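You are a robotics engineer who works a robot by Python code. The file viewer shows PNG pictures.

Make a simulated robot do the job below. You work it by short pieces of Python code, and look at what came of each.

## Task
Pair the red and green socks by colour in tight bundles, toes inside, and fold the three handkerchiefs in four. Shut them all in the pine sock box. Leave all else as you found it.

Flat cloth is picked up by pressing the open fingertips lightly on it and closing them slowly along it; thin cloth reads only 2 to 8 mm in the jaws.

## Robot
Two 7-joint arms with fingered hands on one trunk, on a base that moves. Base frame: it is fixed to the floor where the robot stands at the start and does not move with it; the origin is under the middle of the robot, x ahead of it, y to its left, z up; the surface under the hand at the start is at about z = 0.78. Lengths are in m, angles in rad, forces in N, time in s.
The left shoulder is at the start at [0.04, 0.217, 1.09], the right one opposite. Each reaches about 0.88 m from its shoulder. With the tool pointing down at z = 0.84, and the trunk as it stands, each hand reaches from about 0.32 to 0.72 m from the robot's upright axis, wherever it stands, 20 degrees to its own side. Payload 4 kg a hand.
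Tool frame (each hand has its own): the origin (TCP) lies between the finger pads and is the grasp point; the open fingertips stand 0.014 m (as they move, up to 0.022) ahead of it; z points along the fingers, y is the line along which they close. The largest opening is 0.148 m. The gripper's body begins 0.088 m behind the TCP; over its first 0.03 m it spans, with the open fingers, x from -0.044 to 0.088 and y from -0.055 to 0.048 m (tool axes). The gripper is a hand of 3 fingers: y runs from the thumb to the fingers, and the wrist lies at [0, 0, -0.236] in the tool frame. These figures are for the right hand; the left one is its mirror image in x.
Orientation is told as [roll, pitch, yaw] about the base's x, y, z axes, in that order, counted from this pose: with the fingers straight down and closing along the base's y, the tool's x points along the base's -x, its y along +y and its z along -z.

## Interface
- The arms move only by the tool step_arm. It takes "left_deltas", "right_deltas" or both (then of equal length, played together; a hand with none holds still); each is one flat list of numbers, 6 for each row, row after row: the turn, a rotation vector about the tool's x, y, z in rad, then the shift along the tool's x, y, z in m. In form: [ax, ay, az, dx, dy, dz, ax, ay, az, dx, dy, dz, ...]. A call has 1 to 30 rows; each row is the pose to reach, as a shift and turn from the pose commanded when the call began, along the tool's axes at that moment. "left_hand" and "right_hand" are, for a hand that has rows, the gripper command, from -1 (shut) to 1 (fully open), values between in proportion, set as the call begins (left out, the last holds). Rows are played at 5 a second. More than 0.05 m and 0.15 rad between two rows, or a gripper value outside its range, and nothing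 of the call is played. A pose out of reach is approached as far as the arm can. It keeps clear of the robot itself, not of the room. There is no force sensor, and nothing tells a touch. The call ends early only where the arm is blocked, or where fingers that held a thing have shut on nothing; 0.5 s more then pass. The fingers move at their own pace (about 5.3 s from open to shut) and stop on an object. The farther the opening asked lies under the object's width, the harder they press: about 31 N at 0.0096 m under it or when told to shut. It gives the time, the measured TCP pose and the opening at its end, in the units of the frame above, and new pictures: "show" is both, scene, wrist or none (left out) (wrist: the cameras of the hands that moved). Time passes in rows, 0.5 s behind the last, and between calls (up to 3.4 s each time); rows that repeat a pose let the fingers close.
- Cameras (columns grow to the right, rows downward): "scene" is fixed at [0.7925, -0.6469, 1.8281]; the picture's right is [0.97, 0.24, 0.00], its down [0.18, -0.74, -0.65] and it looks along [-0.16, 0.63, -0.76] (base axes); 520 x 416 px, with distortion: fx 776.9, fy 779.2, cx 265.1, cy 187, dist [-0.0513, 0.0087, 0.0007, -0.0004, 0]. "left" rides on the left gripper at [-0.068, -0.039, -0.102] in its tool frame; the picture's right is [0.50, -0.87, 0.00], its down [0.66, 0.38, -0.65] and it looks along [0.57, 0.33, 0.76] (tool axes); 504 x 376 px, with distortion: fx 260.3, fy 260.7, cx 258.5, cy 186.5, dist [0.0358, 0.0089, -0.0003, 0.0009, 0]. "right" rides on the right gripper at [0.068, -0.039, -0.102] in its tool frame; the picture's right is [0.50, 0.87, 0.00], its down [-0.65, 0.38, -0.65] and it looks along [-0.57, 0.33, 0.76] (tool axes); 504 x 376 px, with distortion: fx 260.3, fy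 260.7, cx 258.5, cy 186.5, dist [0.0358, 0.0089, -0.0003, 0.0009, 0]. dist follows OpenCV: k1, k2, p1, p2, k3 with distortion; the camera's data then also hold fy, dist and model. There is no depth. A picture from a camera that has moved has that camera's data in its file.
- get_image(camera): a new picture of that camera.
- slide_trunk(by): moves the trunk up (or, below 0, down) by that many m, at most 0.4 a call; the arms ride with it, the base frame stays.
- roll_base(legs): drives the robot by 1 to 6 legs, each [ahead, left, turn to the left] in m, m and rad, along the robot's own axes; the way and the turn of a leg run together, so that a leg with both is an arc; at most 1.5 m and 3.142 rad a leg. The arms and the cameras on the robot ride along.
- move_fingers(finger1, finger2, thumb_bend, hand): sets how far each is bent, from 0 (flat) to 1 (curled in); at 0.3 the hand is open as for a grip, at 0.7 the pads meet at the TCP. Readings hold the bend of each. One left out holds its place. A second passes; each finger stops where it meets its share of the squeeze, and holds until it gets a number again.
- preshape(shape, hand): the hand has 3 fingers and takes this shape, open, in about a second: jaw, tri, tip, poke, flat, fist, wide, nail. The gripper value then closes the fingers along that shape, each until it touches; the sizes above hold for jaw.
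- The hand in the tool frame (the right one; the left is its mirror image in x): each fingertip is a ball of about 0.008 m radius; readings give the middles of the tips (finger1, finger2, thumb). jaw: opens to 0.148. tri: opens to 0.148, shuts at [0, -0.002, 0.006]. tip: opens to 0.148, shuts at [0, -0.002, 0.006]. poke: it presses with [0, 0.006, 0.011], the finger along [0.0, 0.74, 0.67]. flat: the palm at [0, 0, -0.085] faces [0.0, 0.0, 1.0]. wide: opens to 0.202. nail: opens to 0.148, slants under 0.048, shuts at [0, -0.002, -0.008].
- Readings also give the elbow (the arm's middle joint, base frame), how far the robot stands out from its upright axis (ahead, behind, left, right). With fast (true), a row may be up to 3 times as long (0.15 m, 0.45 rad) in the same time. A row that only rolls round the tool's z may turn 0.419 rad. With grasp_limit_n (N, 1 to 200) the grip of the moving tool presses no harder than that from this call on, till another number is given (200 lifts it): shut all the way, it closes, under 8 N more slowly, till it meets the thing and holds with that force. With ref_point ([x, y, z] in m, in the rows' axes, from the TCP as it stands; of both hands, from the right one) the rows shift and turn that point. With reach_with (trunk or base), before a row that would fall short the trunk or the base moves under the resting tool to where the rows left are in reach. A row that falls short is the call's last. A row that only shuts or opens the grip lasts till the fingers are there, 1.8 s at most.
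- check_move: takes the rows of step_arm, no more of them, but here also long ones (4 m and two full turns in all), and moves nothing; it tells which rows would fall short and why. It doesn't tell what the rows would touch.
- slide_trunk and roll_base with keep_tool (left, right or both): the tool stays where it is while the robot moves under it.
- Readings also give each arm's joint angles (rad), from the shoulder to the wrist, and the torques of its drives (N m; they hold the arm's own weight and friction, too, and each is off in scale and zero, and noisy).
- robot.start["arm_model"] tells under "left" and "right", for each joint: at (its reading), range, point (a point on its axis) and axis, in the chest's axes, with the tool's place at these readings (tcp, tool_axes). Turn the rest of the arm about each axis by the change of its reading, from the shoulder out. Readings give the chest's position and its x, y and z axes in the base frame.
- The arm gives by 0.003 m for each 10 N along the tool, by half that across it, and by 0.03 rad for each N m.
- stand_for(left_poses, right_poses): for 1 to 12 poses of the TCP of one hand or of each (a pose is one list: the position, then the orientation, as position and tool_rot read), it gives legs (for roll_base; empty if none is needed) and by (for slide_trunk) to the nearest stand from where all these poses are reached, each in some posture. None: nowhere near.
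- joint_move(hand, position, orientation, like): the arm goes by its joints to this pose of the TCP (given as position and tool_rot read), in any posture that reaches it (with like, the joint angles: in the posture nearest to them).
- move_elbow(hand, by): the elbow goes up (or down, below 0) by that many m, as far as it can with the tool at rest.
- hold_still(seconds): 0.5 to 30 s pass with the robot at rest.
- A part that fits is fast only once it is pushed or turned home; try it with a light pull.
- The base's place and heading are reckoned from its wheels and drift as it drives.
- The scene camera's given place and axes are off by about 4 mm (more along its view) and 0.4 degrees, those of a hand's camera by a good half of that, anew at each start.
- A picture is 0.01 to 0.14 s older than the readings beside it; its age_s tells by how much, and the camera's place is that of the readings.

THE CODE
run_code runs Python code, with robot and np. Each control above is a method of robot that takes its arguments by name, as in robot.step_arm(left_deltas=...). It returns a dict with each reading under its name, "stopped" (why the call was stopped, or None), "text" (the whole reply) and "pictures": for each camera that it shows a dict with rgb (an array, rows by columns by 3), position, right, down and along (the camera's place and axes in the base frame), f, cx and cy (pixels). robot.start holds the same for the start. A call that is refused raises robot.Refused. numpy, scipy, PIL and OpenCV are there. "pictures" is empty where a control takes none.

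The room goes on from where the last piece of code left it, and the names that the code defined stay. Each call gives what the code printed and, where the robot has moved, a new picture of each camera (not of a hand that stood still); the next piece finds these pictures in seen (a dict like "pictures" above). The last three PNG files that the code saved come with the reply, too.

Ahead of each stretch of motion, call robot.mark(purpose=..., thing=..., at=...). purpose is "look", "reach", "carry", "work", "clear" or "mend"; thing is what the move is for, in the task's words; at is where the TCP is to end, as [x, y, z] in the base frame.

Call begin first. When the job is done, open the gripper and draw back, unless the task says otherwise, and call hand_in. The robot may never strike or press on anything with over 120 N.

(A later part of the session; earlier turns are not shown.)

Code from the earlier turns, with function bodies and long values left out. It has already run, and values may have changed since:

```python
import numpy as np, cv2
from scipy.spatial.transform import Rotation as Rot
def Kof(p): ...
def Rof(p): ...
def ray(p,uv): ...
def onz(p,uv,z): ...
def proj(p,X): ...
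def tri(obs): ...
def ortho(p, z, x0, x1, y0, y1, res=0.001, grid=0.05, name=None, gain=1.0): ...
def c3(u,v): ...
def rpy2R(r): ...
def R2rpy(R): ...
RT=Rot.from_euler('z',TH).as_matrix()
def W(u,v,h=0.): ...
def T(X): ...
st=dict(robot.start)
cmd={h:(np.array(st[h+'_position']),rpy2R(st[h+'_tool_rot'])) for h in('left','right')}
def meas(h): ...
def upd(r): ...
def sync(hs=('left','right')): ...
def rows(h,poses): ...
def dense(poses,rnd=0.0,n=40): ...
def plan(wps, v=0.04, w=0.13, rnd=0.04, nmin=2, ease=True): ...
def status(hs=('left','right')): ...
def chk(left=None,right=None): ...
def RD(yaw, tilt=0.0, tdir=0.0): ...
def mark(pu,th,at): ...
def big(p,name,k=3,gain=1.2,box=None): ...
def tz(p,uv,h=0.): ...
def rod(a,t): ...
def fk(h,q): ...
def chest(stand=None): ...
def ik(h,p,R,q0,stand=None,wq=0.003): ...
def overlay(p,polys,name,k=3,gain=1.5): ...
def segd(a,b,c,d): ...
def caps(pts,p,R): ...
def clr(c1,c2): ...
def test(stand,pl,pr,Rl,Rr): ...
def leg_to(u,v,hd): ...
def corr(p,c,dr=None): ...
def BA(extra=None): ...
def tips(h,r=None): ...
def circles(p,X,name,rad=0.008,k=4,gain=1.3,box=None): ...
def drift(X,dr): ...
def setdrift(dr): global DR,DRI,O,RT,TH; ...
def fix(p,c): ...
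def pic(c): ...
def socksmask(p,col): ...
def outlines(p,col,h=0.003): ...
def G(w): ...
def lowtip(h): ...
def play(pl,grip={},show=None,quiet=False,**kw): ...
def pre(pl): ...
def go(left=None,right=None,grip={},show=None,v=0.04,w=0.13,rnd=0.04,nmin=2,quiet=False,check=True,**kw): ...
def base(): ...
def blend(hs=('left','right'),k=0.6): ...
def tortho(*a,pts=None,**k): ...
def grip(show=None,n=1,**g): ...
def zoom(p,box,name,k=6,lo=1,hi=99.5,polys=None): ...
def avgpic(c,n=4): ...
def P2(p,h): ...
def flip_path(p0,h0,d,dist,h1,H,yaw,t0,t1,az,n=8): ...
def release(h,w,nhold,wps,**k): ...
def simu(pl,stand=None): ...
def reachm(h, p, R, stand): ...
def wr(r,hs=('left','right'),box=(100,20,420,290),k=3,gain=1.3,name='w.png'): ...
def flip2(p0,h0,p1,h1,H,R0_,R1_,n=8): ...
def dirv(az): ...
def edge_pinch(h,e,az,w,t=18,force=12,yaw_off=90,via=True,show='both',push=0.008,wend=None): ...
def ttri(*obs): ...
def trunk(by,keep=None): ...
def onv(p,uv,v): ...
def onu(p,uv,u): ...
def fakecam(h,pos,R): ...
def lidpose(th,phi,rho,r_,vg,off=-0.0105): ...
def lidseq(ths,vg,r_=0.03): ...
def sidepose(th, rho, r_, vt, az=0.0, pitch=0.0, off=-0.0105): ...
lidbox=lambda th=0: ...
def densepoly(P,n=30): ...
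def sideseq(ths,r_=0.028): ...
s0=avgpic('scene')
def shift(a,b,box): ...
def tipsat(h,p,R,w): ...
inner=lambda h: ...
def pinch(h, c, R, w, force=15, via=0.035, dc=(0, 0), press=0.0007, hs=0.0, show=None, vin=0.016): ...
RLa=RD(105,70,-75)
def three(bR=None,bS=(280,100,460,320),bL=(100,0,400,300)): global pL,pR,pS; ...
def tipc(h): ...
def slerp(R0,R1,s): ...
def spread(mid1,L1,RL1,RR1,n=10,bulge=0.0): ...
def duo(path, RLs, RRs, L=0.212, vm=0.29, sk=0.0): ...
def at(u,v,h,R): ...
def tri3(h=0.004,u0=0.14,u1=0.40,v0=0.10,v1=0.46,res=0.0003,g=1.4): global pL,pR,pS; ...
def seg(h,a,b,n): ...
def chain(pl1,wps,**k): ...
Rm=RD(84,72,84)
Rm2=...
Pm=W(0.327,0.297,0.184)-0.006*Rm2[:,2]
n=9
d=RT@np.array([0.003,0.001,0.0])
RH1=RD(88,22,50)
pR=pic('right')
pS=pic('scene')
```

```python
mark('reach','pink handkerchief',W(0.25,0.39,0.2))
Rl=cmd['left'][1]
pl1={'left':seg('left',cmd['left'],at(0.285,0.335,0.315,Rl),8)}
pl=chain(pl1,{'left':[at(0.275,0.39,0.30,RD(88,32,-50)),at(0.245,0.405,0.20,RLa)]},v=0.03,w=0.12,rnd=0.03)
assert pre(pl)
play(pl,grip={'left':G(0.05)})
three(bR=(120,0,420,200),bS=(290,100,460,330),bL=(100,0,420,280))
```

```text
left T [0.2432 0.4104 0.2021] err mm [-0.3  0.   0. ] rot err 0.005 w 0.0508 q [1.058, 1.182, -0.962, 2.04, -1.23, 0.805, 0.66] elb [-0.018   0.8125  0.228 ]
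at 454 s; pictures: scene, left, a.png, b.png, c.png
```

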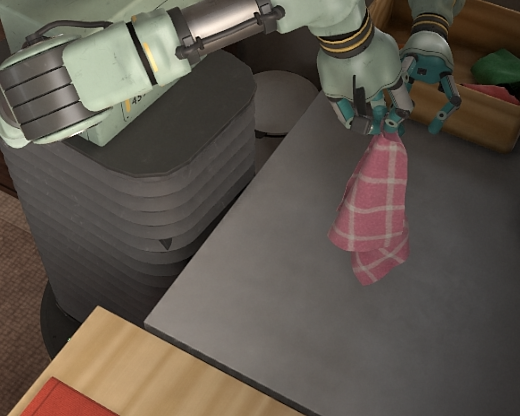

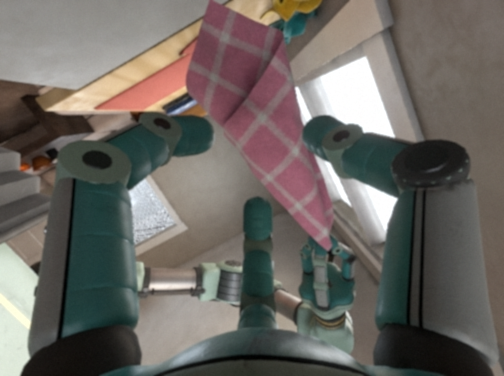

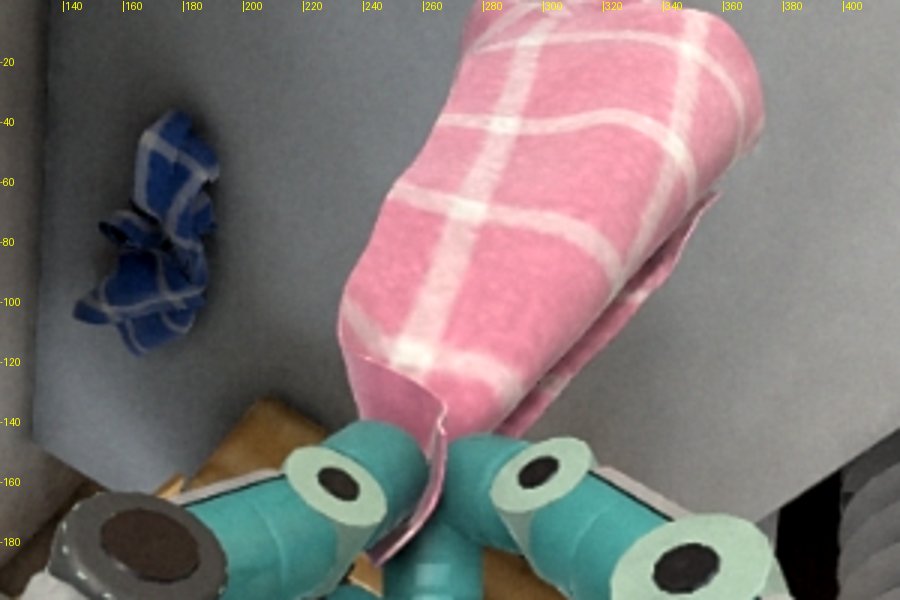

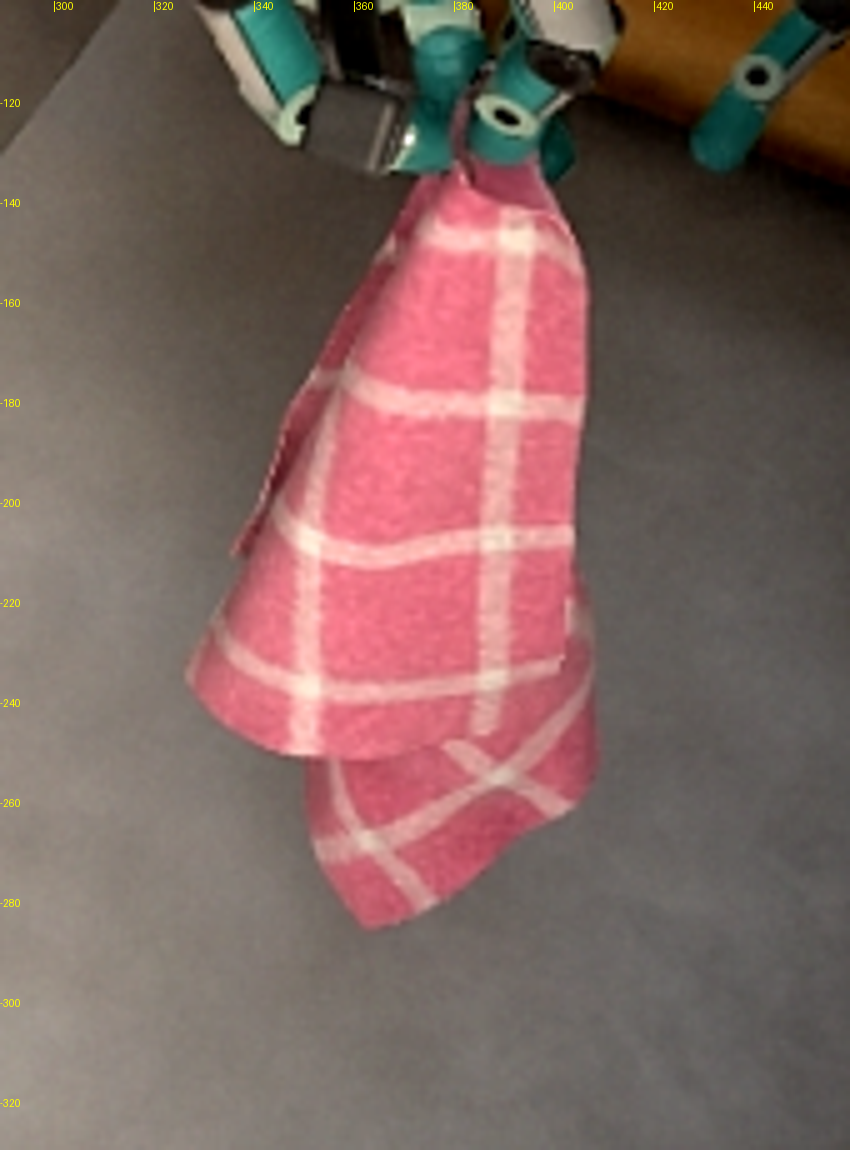

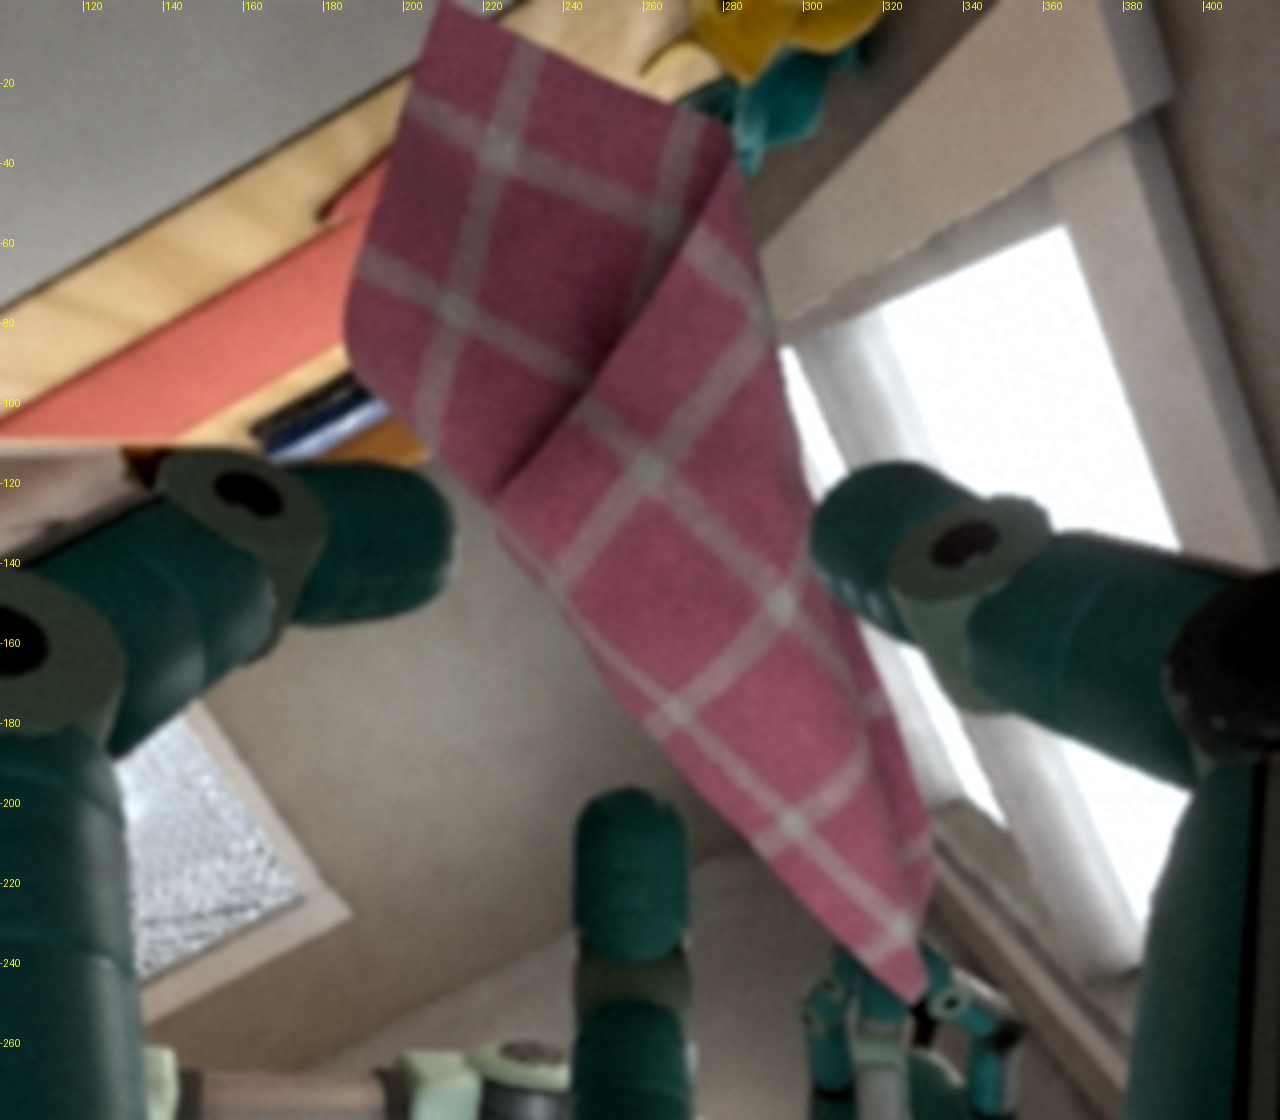

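```python
pR=pic('right');pS=pic('scene');pL=pic('left')
ttri((pS,(335,211)),(pR,(358,64)),(pL,(223,126)))
ttri((pS,(351,176)),(pL,(264,184)))
ttri((pS,(326,235)),(pL,(186,85)))
ttri((pS,(363,286)),(pL,(209,-2)))
ttri((pS,(408,255)),(pL,(281,31)))
ttri((pS,(363,268)),(pL,(224,38)))
print(T(pR['position']))
```

```text
[0.219  0.2101 0.1774] [array([4.7, 1.6]), array([ 3.3, -0.1]), array([-2.5,  2.5])]
[0.2317 0.2061 0.2665] [array([0.6, 0.6]), array([-0.5,  0.7])]
[0.2057 0.2058 0.1173] [array([1.6, 1.2]), array([-1.7,  2. ])]
[0.277  0.194  0.0516] [array([0.3, 0.1]), array([-0.3,  0.3])]
[0.3255 0.2301 0.1221] [array([0.3, 0.1]), array([-0.4,  0.3])]
[0.2718 0.1964 0.0927] [array([0.4, 0.2]), array([-0.5,  0.4])]
[0.2787 0.0989 0.4795]
at 454 s; pictures: none, as the robot has not moved
```

```python
mark('work','pink handkerchief',W(0.27,0.205,0.39))
go(right=[at(0.27,0.205,0.39,RD(15,42,28))],v=0.02,w=0.09)
three(bR=(120,0,420,200),bS=(310,100,480,330),bL=(100,0,420,280))
```

```text
right T [0.2662 0.2038 0.3941] err mm [-0.1  0.8 -0.4] rot err 0.003 w 0.0 q [2.433, 0.524, -1.848, 1.815, -1.627, 1.189, 2.231] elb [-0.0215 -0.1098  0.538 ]
at 459 s; pictures: scene, right, a.png, b.png, c.png
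```

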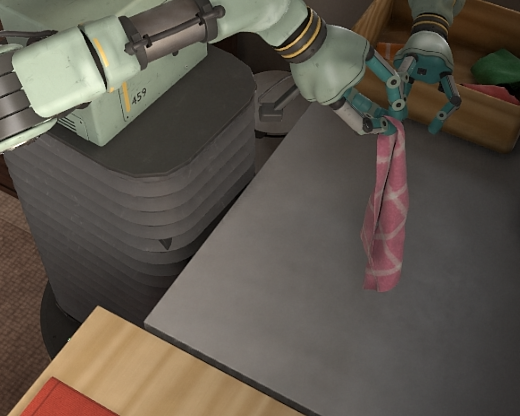

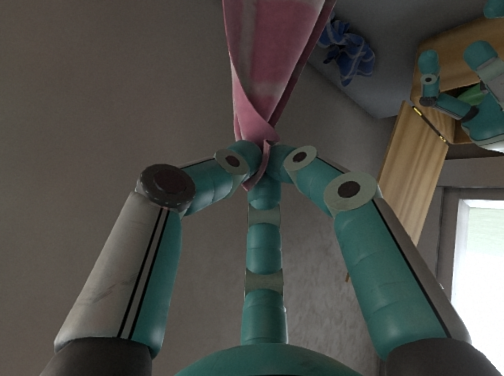

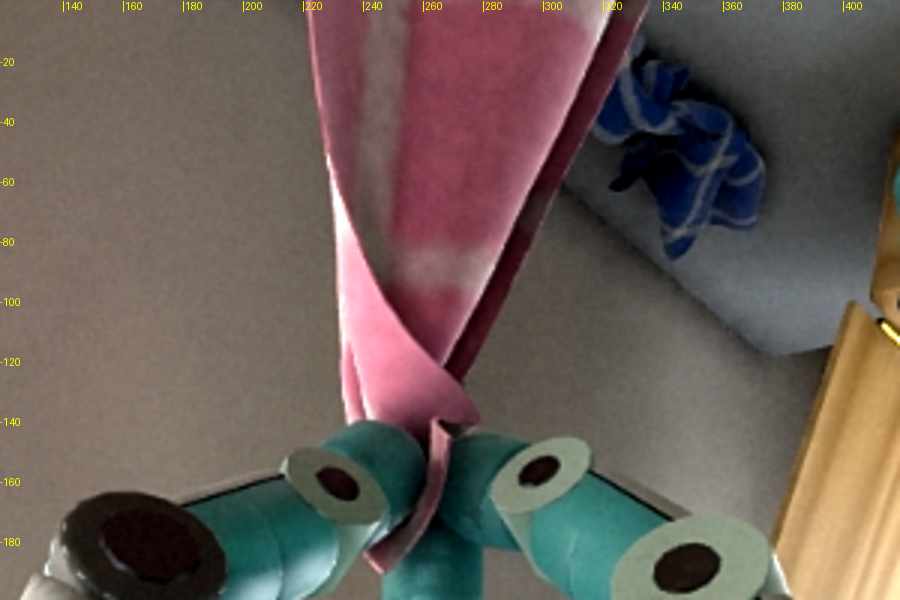

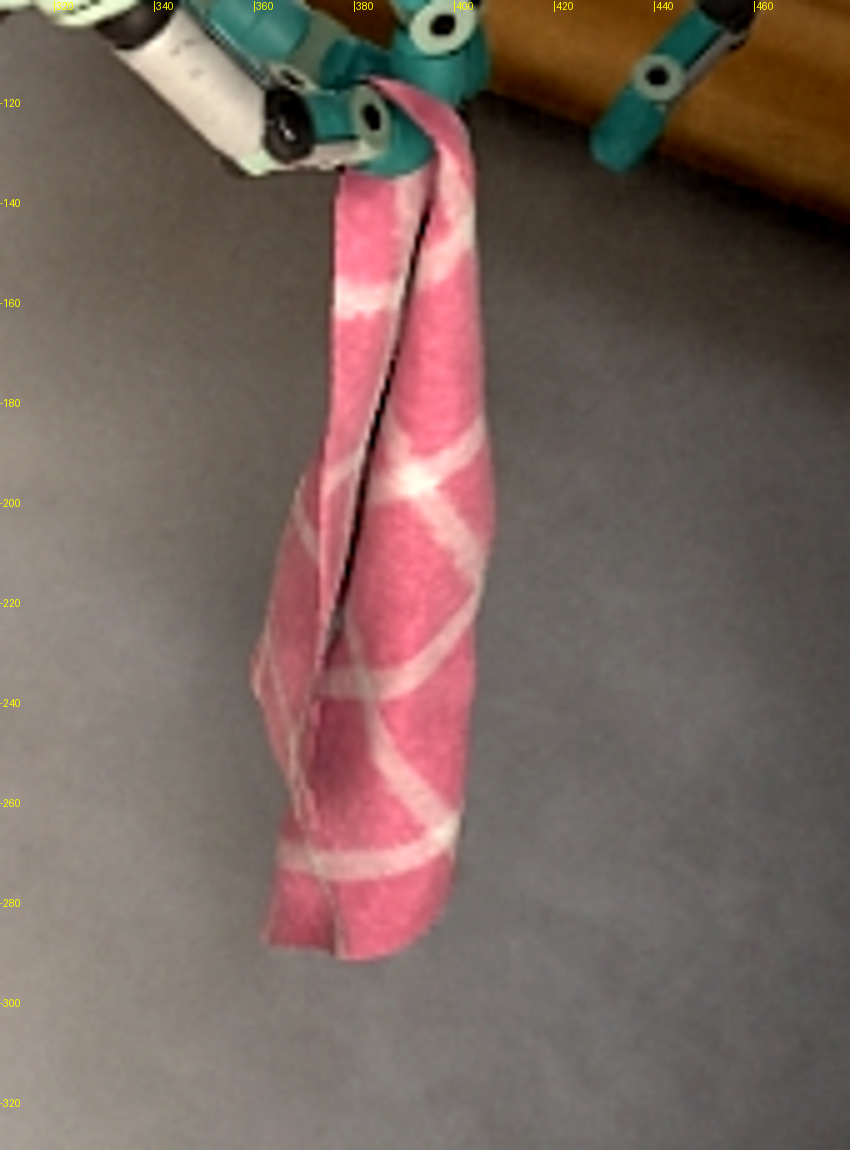

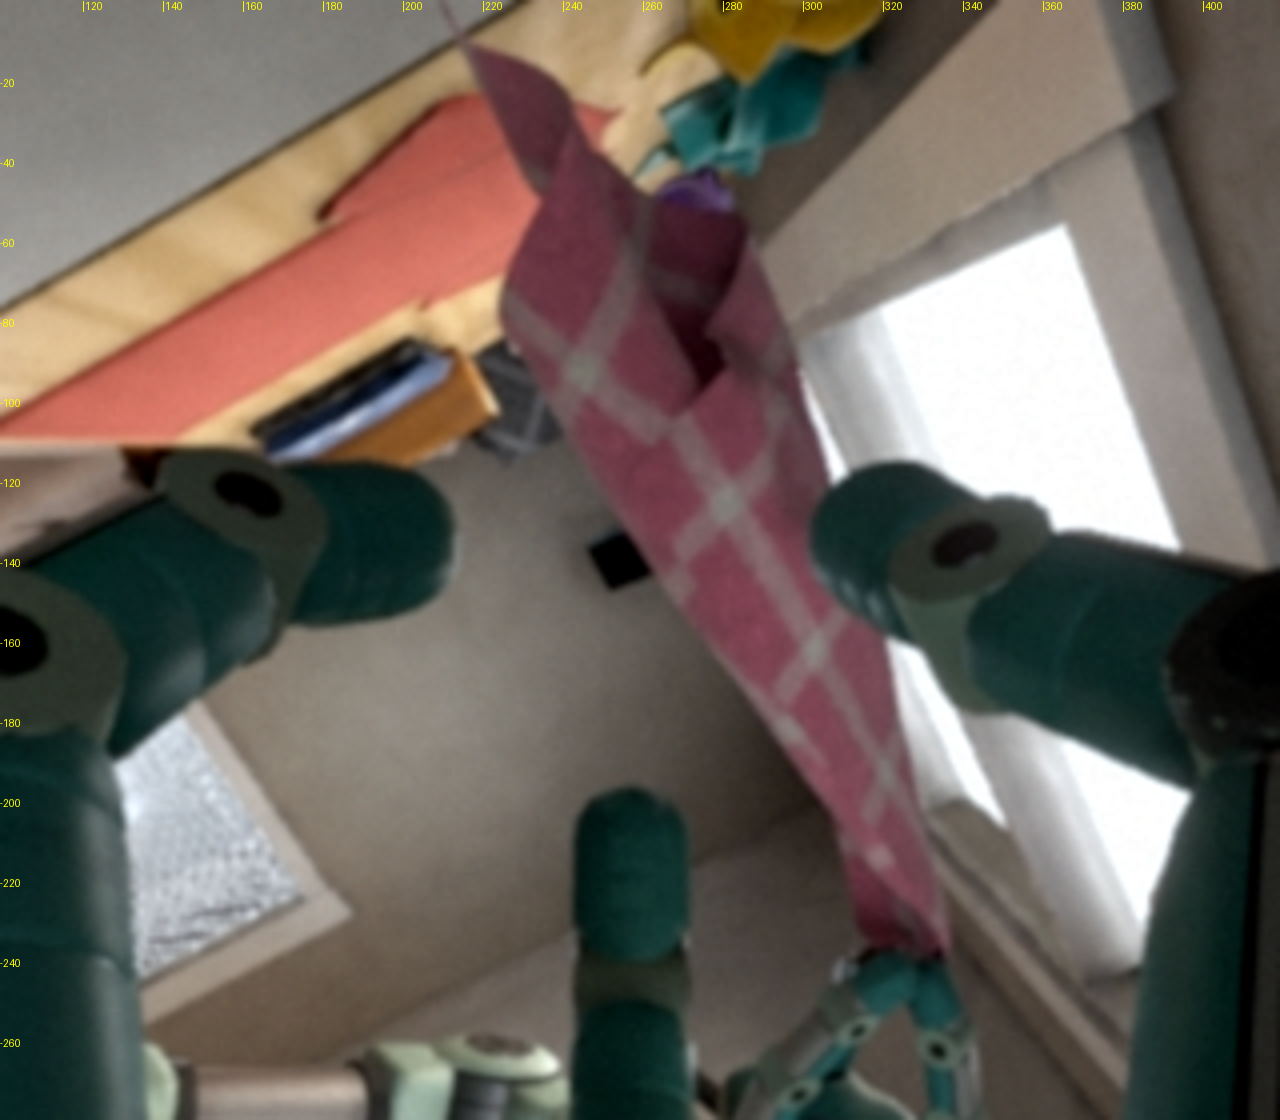

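```python
mark('work','pink handkerchief',W(0.37,0.205,0.295))
go(right=[at(0.265,0.2,0.345,RD(15,30,25)),at(0.30,0.2,0.31,RD(15,22,22)),at(0.375,0.205,0.29,RD(15,20,20))],
   left=[at(0.27,0.405,0.18,RD(103,68,-77)),at(0.30,0.40,0.15,RD(100,66,-80)),at(0.335,0.385,0.115,RD(98,65,-82))],v=0.016,w=0.09,rnd=0.02)
three(bR=(120,0,420,200),bS=(330,150,490,340),bL=(100,0,420,280))
```

```text
left T [0.3342 0.3907 0.1175] err mm [ 0.   0.3 -0. ] rot err 0.002 w 0.0508 q [1.096, 0.88, -1.054, 1.527, -1.258, 1.115, 0.208] elb [0.0592 0.7419 0.19  ]
right T [0.3737 0.2057 0.2955] err mm [ 1.   1.2 -0.1] rot err 0.004 w 0.0 q [2.189, 0.173, -2.009, 1.138, -1.47, 1.485, 1.649] elb [0.0716 0.0051 0.493 ]
at 464 s; pictures: scene, right, left, a.png, b.png, c.png
```

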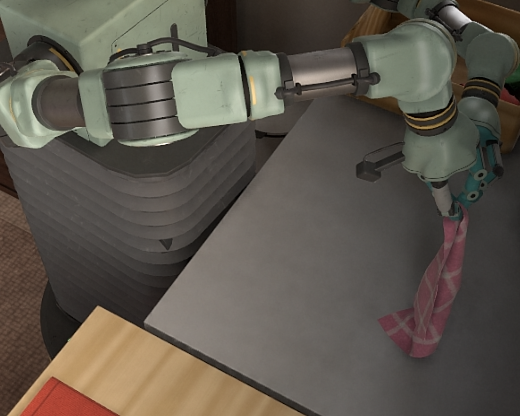

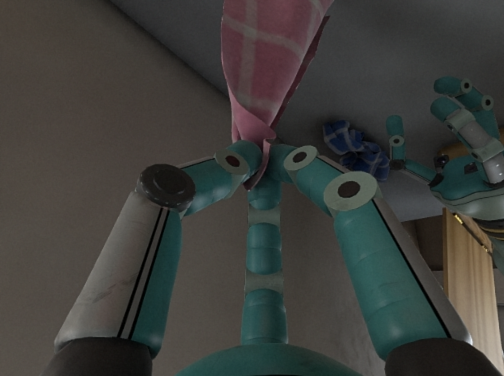

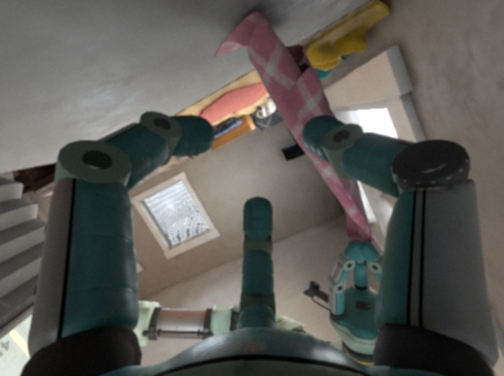

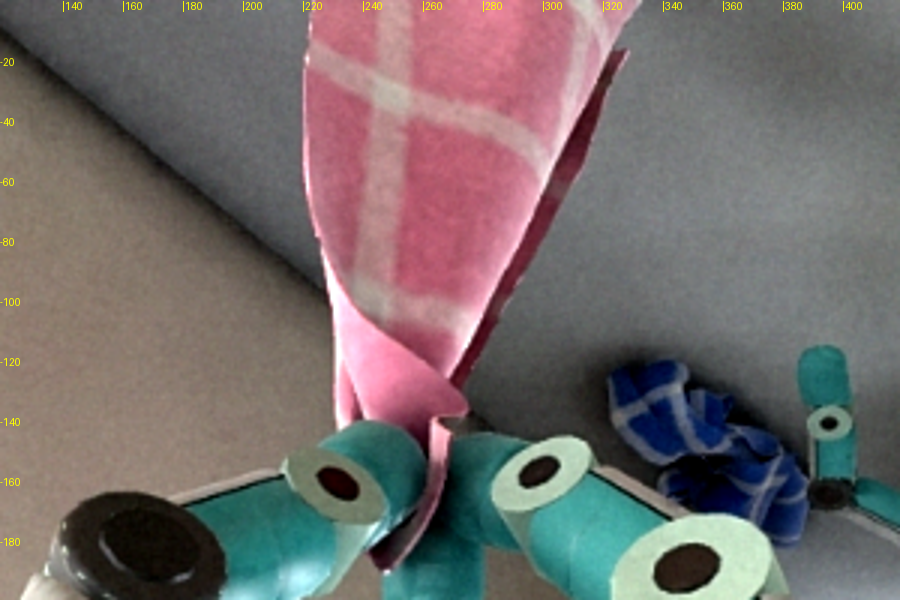

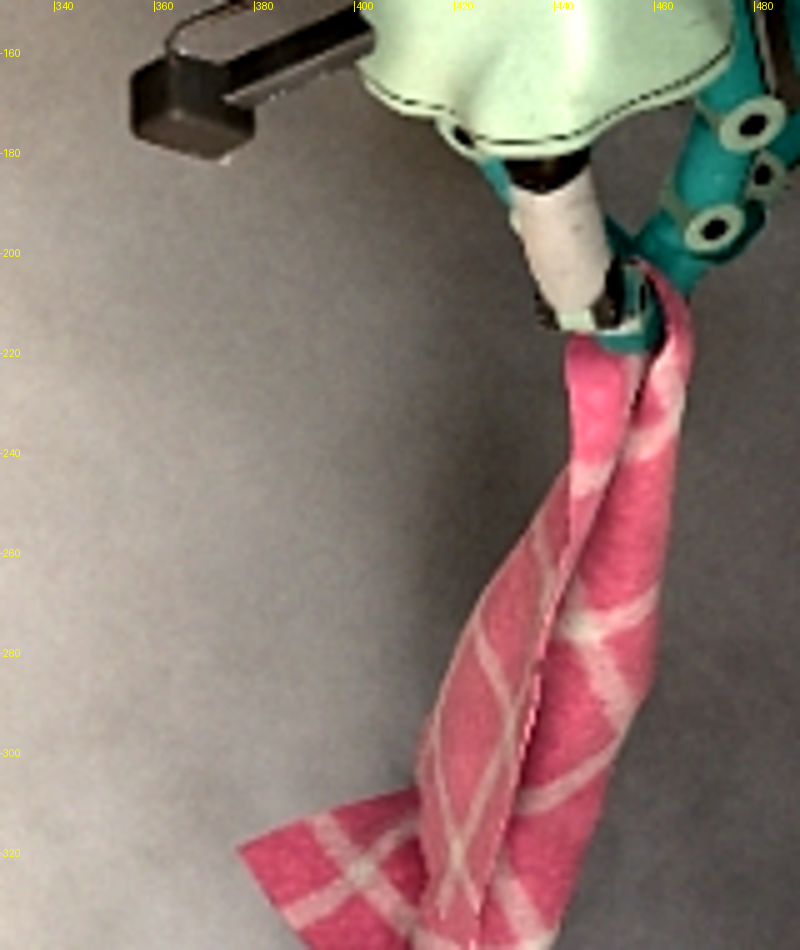

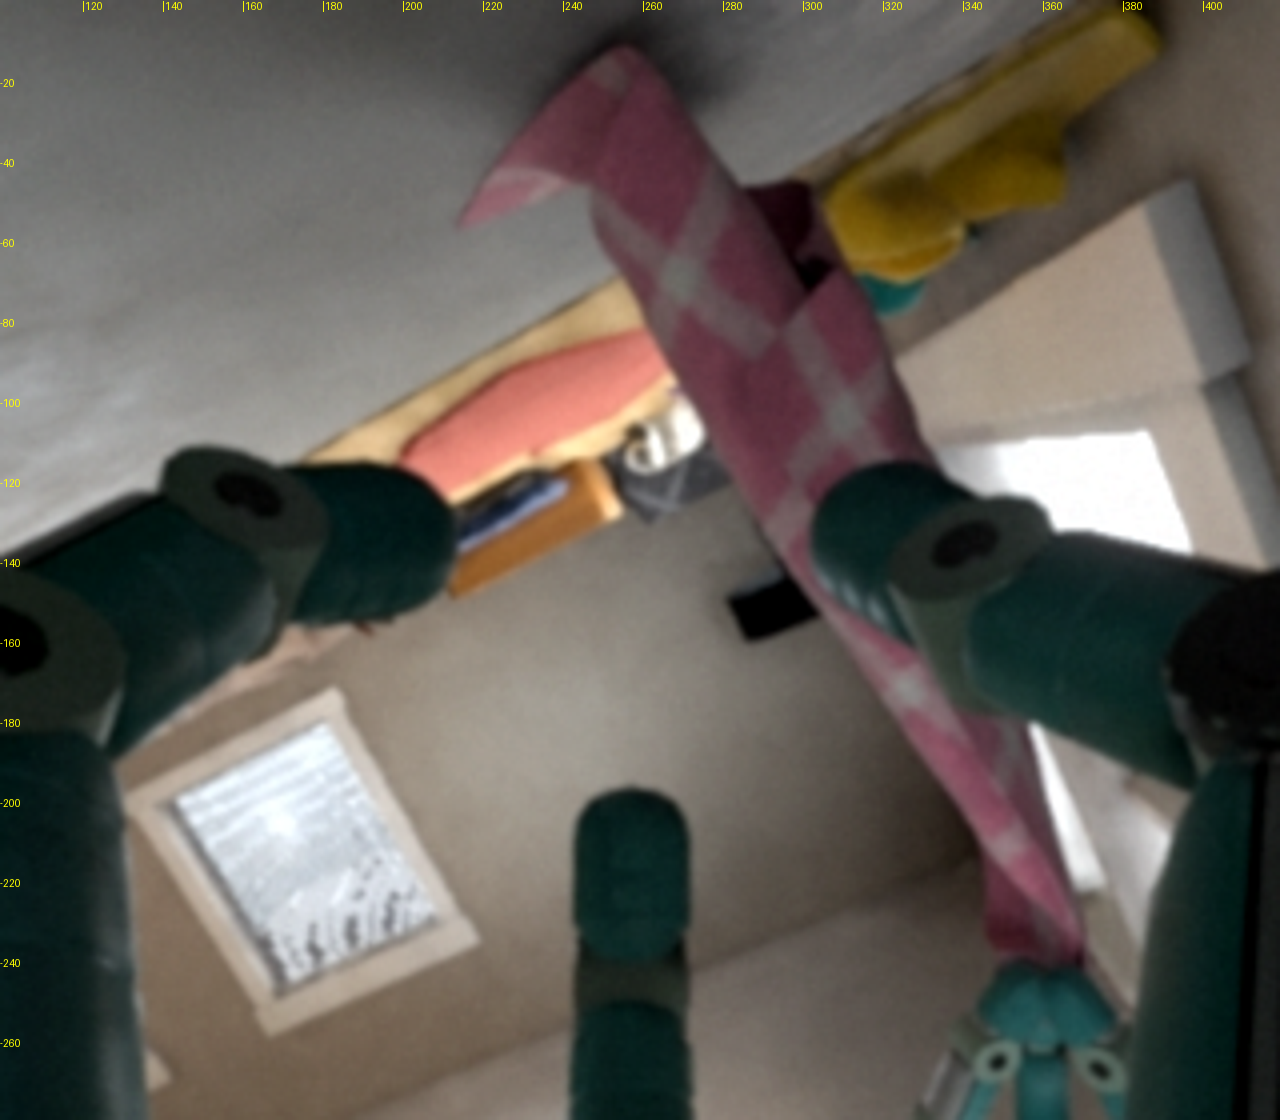

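```python
def RHz(az,pitch,roll,hand='left'):
    # level tool pointing to az, pitched down; roll 0: thumb level on the far side; roll>0 lifts the thumb
    R=RD(az+180 if hand=='left' else az,90-pitch,az)
    for sg in(1,-1):
        Rt=R@Rot.from_euler('z',np.radians(roll*sg)).as_matrix()
        if (-Rt[2,1])*roll>=0: return Rt
Rw=RHz(-55,10,60);print(np.round(RT.T@Rw,2))
RRw=RD(-15,18,30)
mark('work','pink handkerchief',W(0.28,0.2,0.40))
go(right=[at(0.33,0.2,0.36,RD(0,19,25)),at(0.28,0.2,0.40,RRw)],left=[at(0.29,0.37,0.145,RHz(-70,18,30)),at(0.225,0.325,0.175,Rw)],grip={'left':G(0.045)},v=0.02,w=0.1,rnd=0.03)
three(bR=(120,0,420,200),bS=(310,100,480,330),bL=(100,0,420,280))
```

```text
[[-0.66 -0.5   0.56]
 [-0.57 -0.16 -0.81]
 [ 0.49 -0.85 -0.17]]
STOPPED: stopped in row 12 (left hand): the arm was blocked; the commanded pose is now the measured one
['stopped in row 12 (left hand): the arm was blocked; the commanded pose is now the measured one']
left T [0.2433 0.346  0.1682] err mm [25.3  9.6 -7.8] rot err 0.169 w 0.045 q [0.869, 1.054, -0.967, 2.299, -2.335, 0.529, 0.908] elb [-0.0039  0.7884  0.175 ]
right T [0.2945 0.1988 0.3925] err mm [ 15.4  -4.7 -13.2] rot err 0.087 w 0.0 q [2.402, 0.236, -1.979, 1.218, -1.379, 1.689, 2.023] elb [ 0.0176 -0.0134  0.551 ]
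Traceback (most recent call last):
  File "code143", line 10, in <module>
    go(right=[at(0.33,0.2,0.36,RD(0,19,25)),at(0.28,0.2,0.40,RRw)],left=[at(0.29,0.37,0.145,RHz(-70,18,30)),at(0.225,0.325,0.175,Rw)],grip={'left':G(0.045)},v=0.02,w=0.1,rnd=0.03)
    ~~^^^^^^^^^^^^^^^^^^^^^^^^^^^^^^^^^^^^^^^^^^^^^^^^^^^^^^^^^^^^^^^^^^^^^^^^^^^^^^^^^^^^^^^^^^^^^^^^^^^^^^^^^^^^^^^^^^^^^^^^^^^^^^^^^^^^^^^^^^^^^^^^^^^^^^^^^^^^^^^^^^^^^^^^^^^^^
  File "code15", line 35, in go
    return play(pl,grip,show,quiet,**kw)
  File "code15", line 20, in play
    status(pl.keys());sync(pl.keys());raise RuntimeError('stopped/short')
                                      ^^^^^^^^^^^^^^^^^^^^^^^^^^^^^^^^^^^
RuntimeError: stopped/short
at 469 s; pictures: scene, right, left
```

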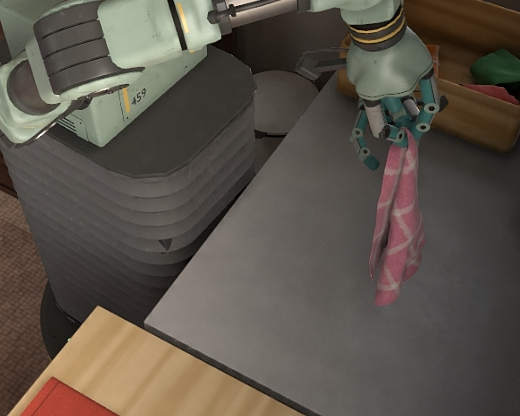

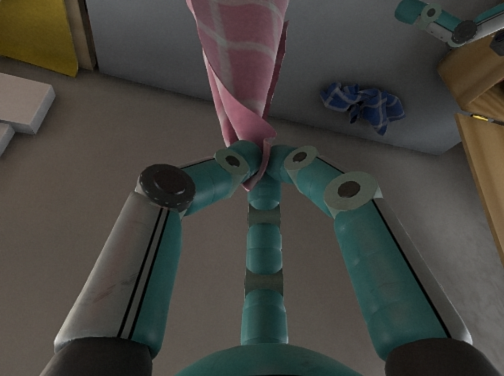

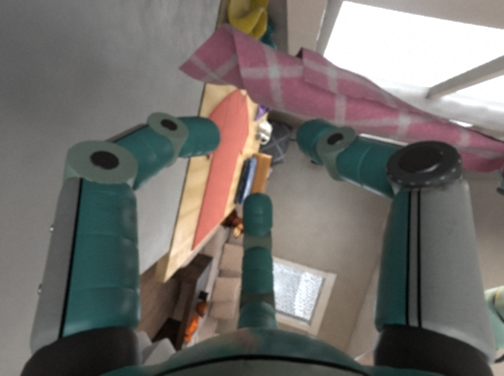

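```python
status()
s2=avgpic('scene')
print('corner shift px',shift(s0,s2,(325,55,365,105)),shift(s0,s2,(470,115,520,165)))
zoom(s2,(320,0,520,170),'a.png',k=6,polys=[inner(0.01),inner(0.12)])
zoom(s0,(320,0,520,170),'b.png',k=6,polys=[inner(0.01),inner(0.12)])
pR=avgpic('right');zoom(pR,(380,0,504,200),'c.png',k=6,polys=lidbox(100)+[inner(0.12)])
print(st['left_joint torques'] if 'left_joint torques' in st else [k for k in st])
```

```text
left T [0.2433 0.346  0.1682] err mm [0. 0. 0.] rot err 0.0 w 0.045 q [0.869, 1.054, -0.967, 2.299, -2.335, 0.529, 0.908] elb [-0.0039  0.7884  0.175 ]
right T [0.2945 0.1988 0.3925] err mm [0. 0. 0.] rot err 0.0 w 0.0 q [2.402, 0.236, -1.979, 1.218, -1.379, 1.689, 2.023] elb [ 0.0176 -0.0134  0.551 ]
corner shift px [-1.14  1.73] [-0.62 -0.22]
[11.11, 4.72, 5.53, 1.07, -0.02, -0.76, -0.13]
at 470 s; pictures: a.png, b.png, c.png
```

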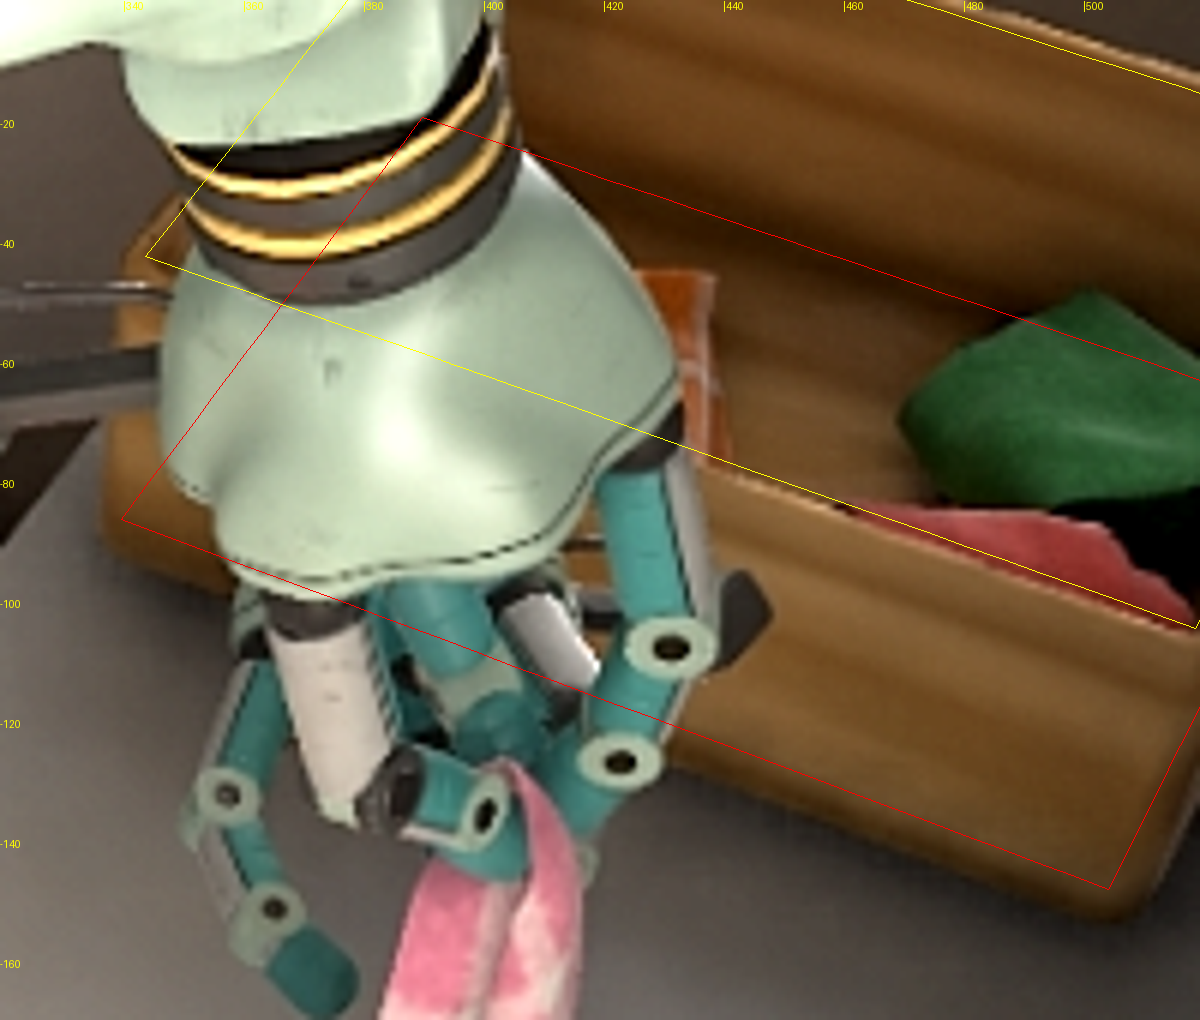

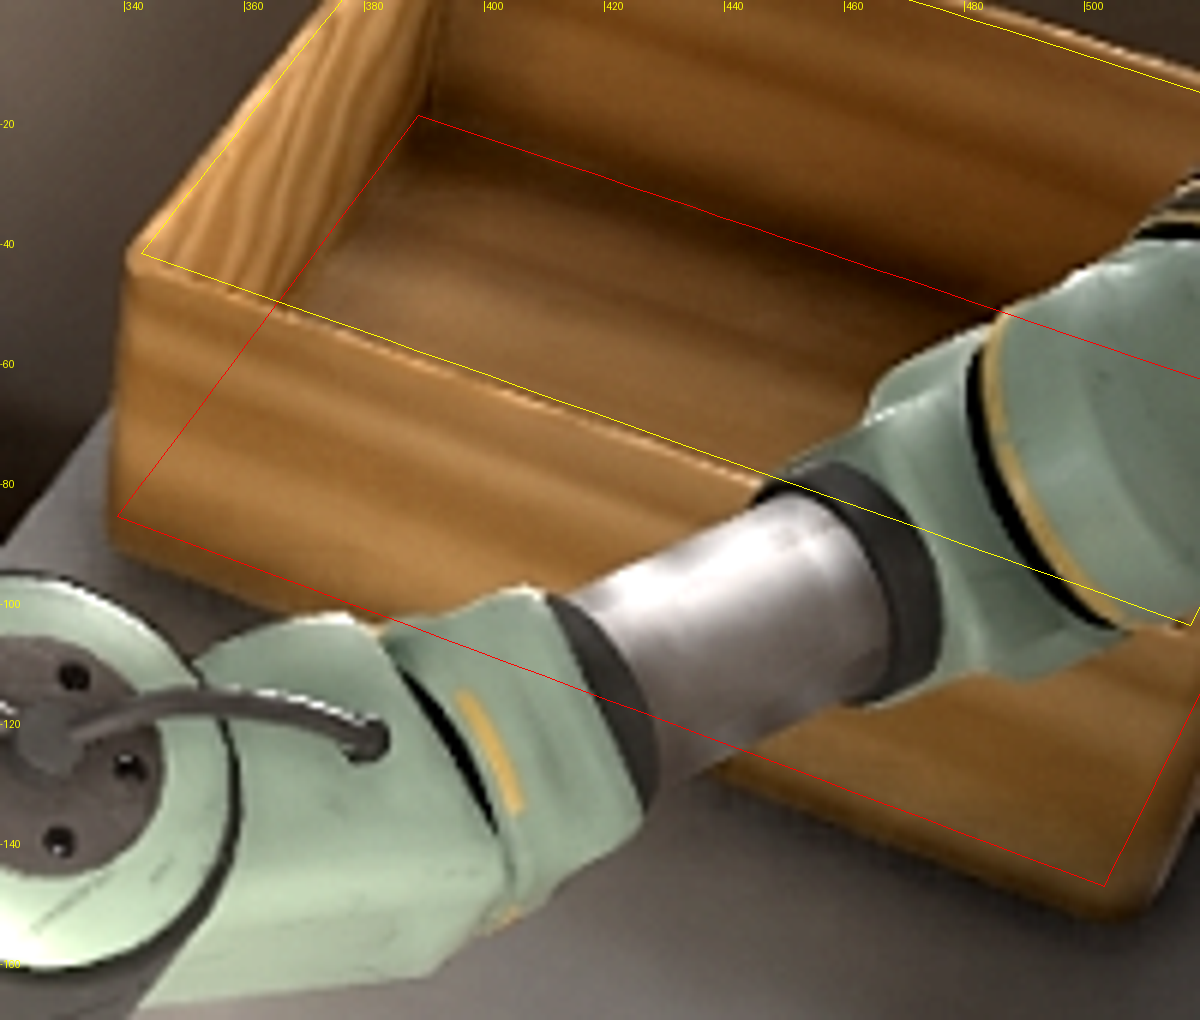

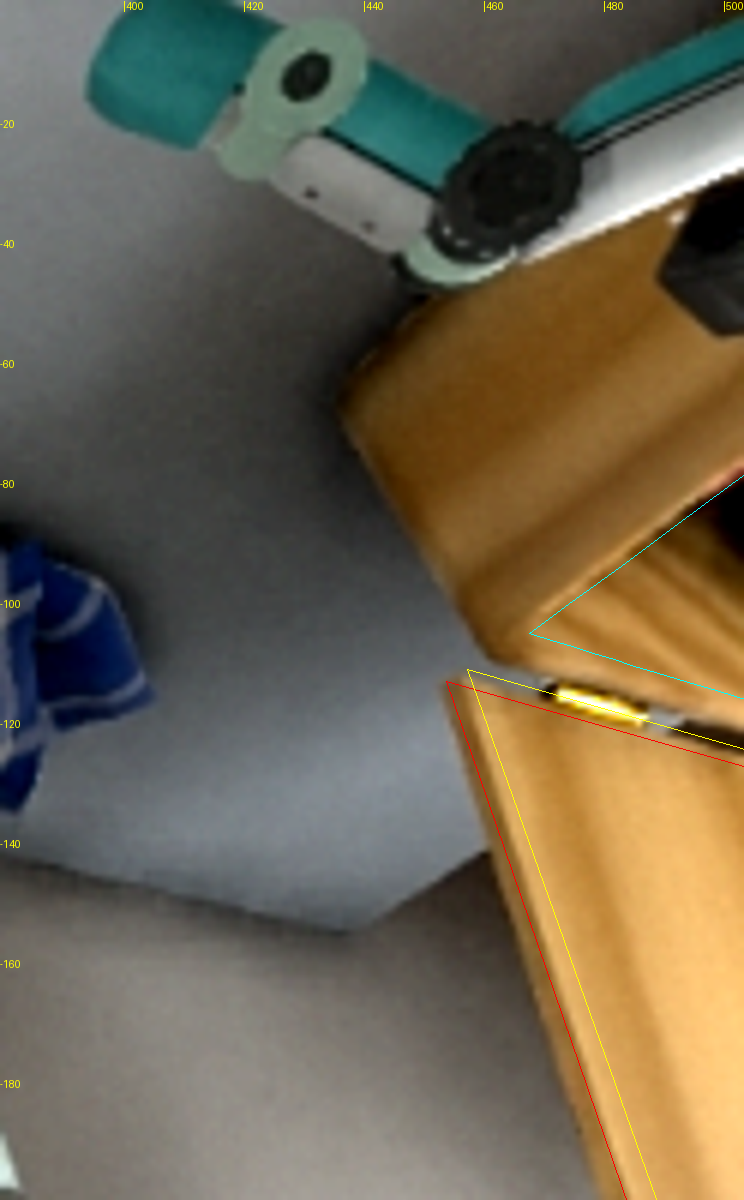

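```python
mark('mend','pink handkerchief',cmd['left'][0])
r=upd(robot.move_elbow(hand='left',by=0.14));print(r['stopped']);sync();status()
three(bR=(150,0,400,200),bS=(330,100,480,330),bL=(150,0,480,220))
```

```text
None
left T [0.2434 0.3475 0.1686] err mm [0. 0. 0.] rot err 0.0 w 0.045 q [1.311, 1.126, -1.532, 2.299, -2.787, 0.319, 1.55] elb [0.0108 0.7989 0.247 ]
right T [0.2945 0.2004 0.3928] err mm [0. 0. 0.] rot err 0.0 w 0.0 q [2.403, 0.239, -1.977, 1.225, -1.379, 1.684, 2.03] elb [ 0.0178 -0.0143  0.552 ]
at 472 s; pictures: scene, a.png, b.png, c.png
```

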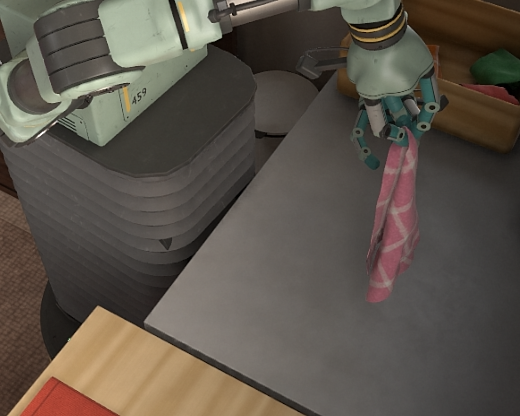

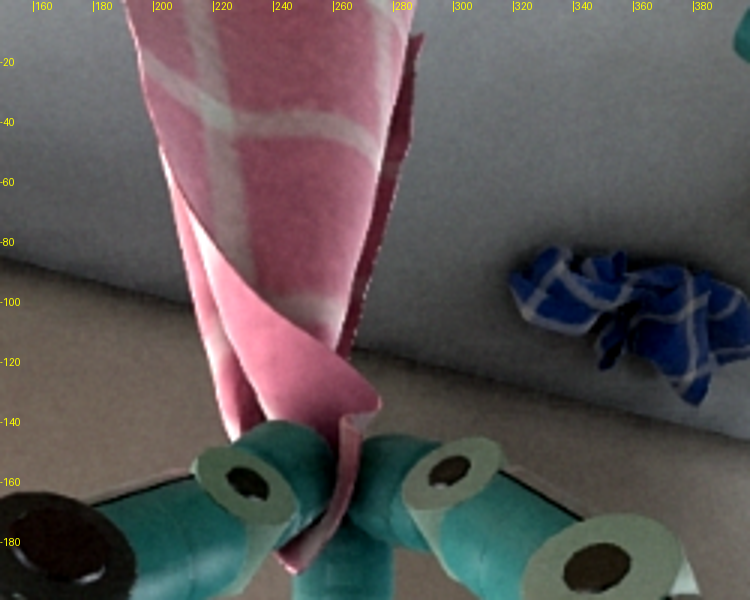

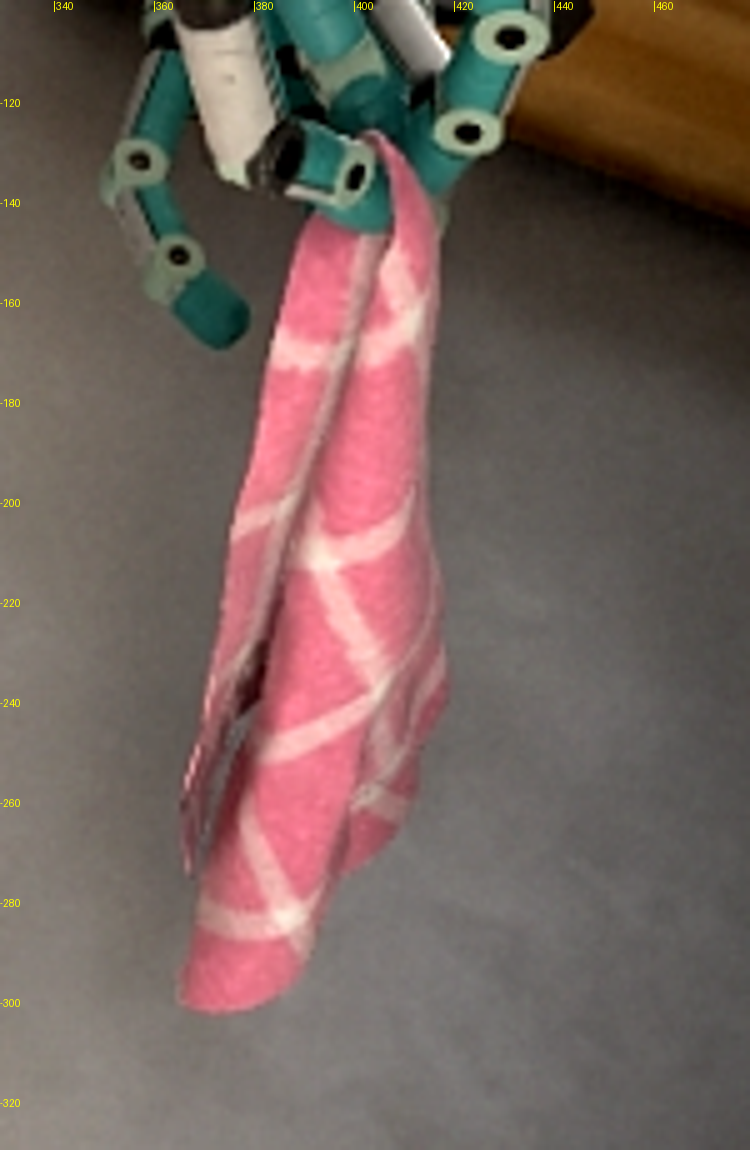

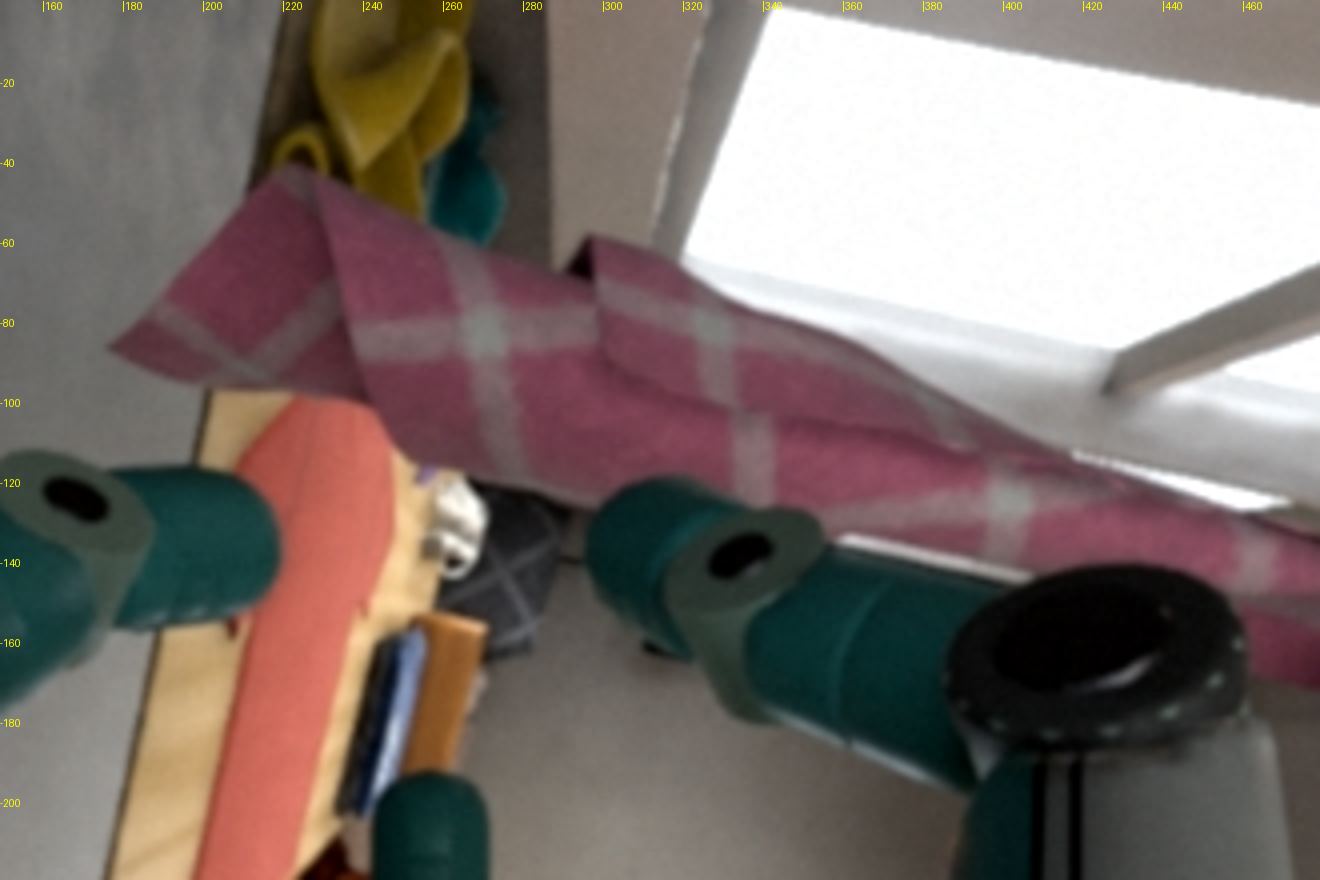

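```python
pR=avgpic('right');pS=avgpic('scene');pL=avgpic('left')
zoom(pL,(240,30,400,140),'c.png',k=8);zoom(pR,(250,0,310,100),'a.png',k=10);zoom(pS,(385,190,430,290),'b.png',k=10)
print('corner');ttri((pR,(290,11)),(pL,(300,90)))
print('edge stripe');ttri((pR,(284,52)),(pL,(388,111)))
print('far bend');ttri((pS,(418.5,239)),(pL,(297,58)))
print('K cross');ttri((pS,(402,259)),(pL,(271,84)))
print(T(pL['position']),T(pR['position']))
```

```text
corner
[0.3079 0.2486 0.1754] [array([ 0. , -0.1]), array([ 0.1, -0.1])]
edge stripe
[0.3096 0.2351 0.2502] [array([0. , 1.3]), array([-1.1,  0.8])]
far bend
[0.335  0.2319 0.1651] [array([0.7, 0.1]), array([-0.4,  1.3])]
K cross
[0.3204 0.2022 0.1445] [array([-2.4, -0.6]), array([ 0.8, -3.8])]
[0.2599 0.475  0.1814] [0.1944 0.159  0.4639]
at 472 s; pictures: c.png, a.png, b.png
```

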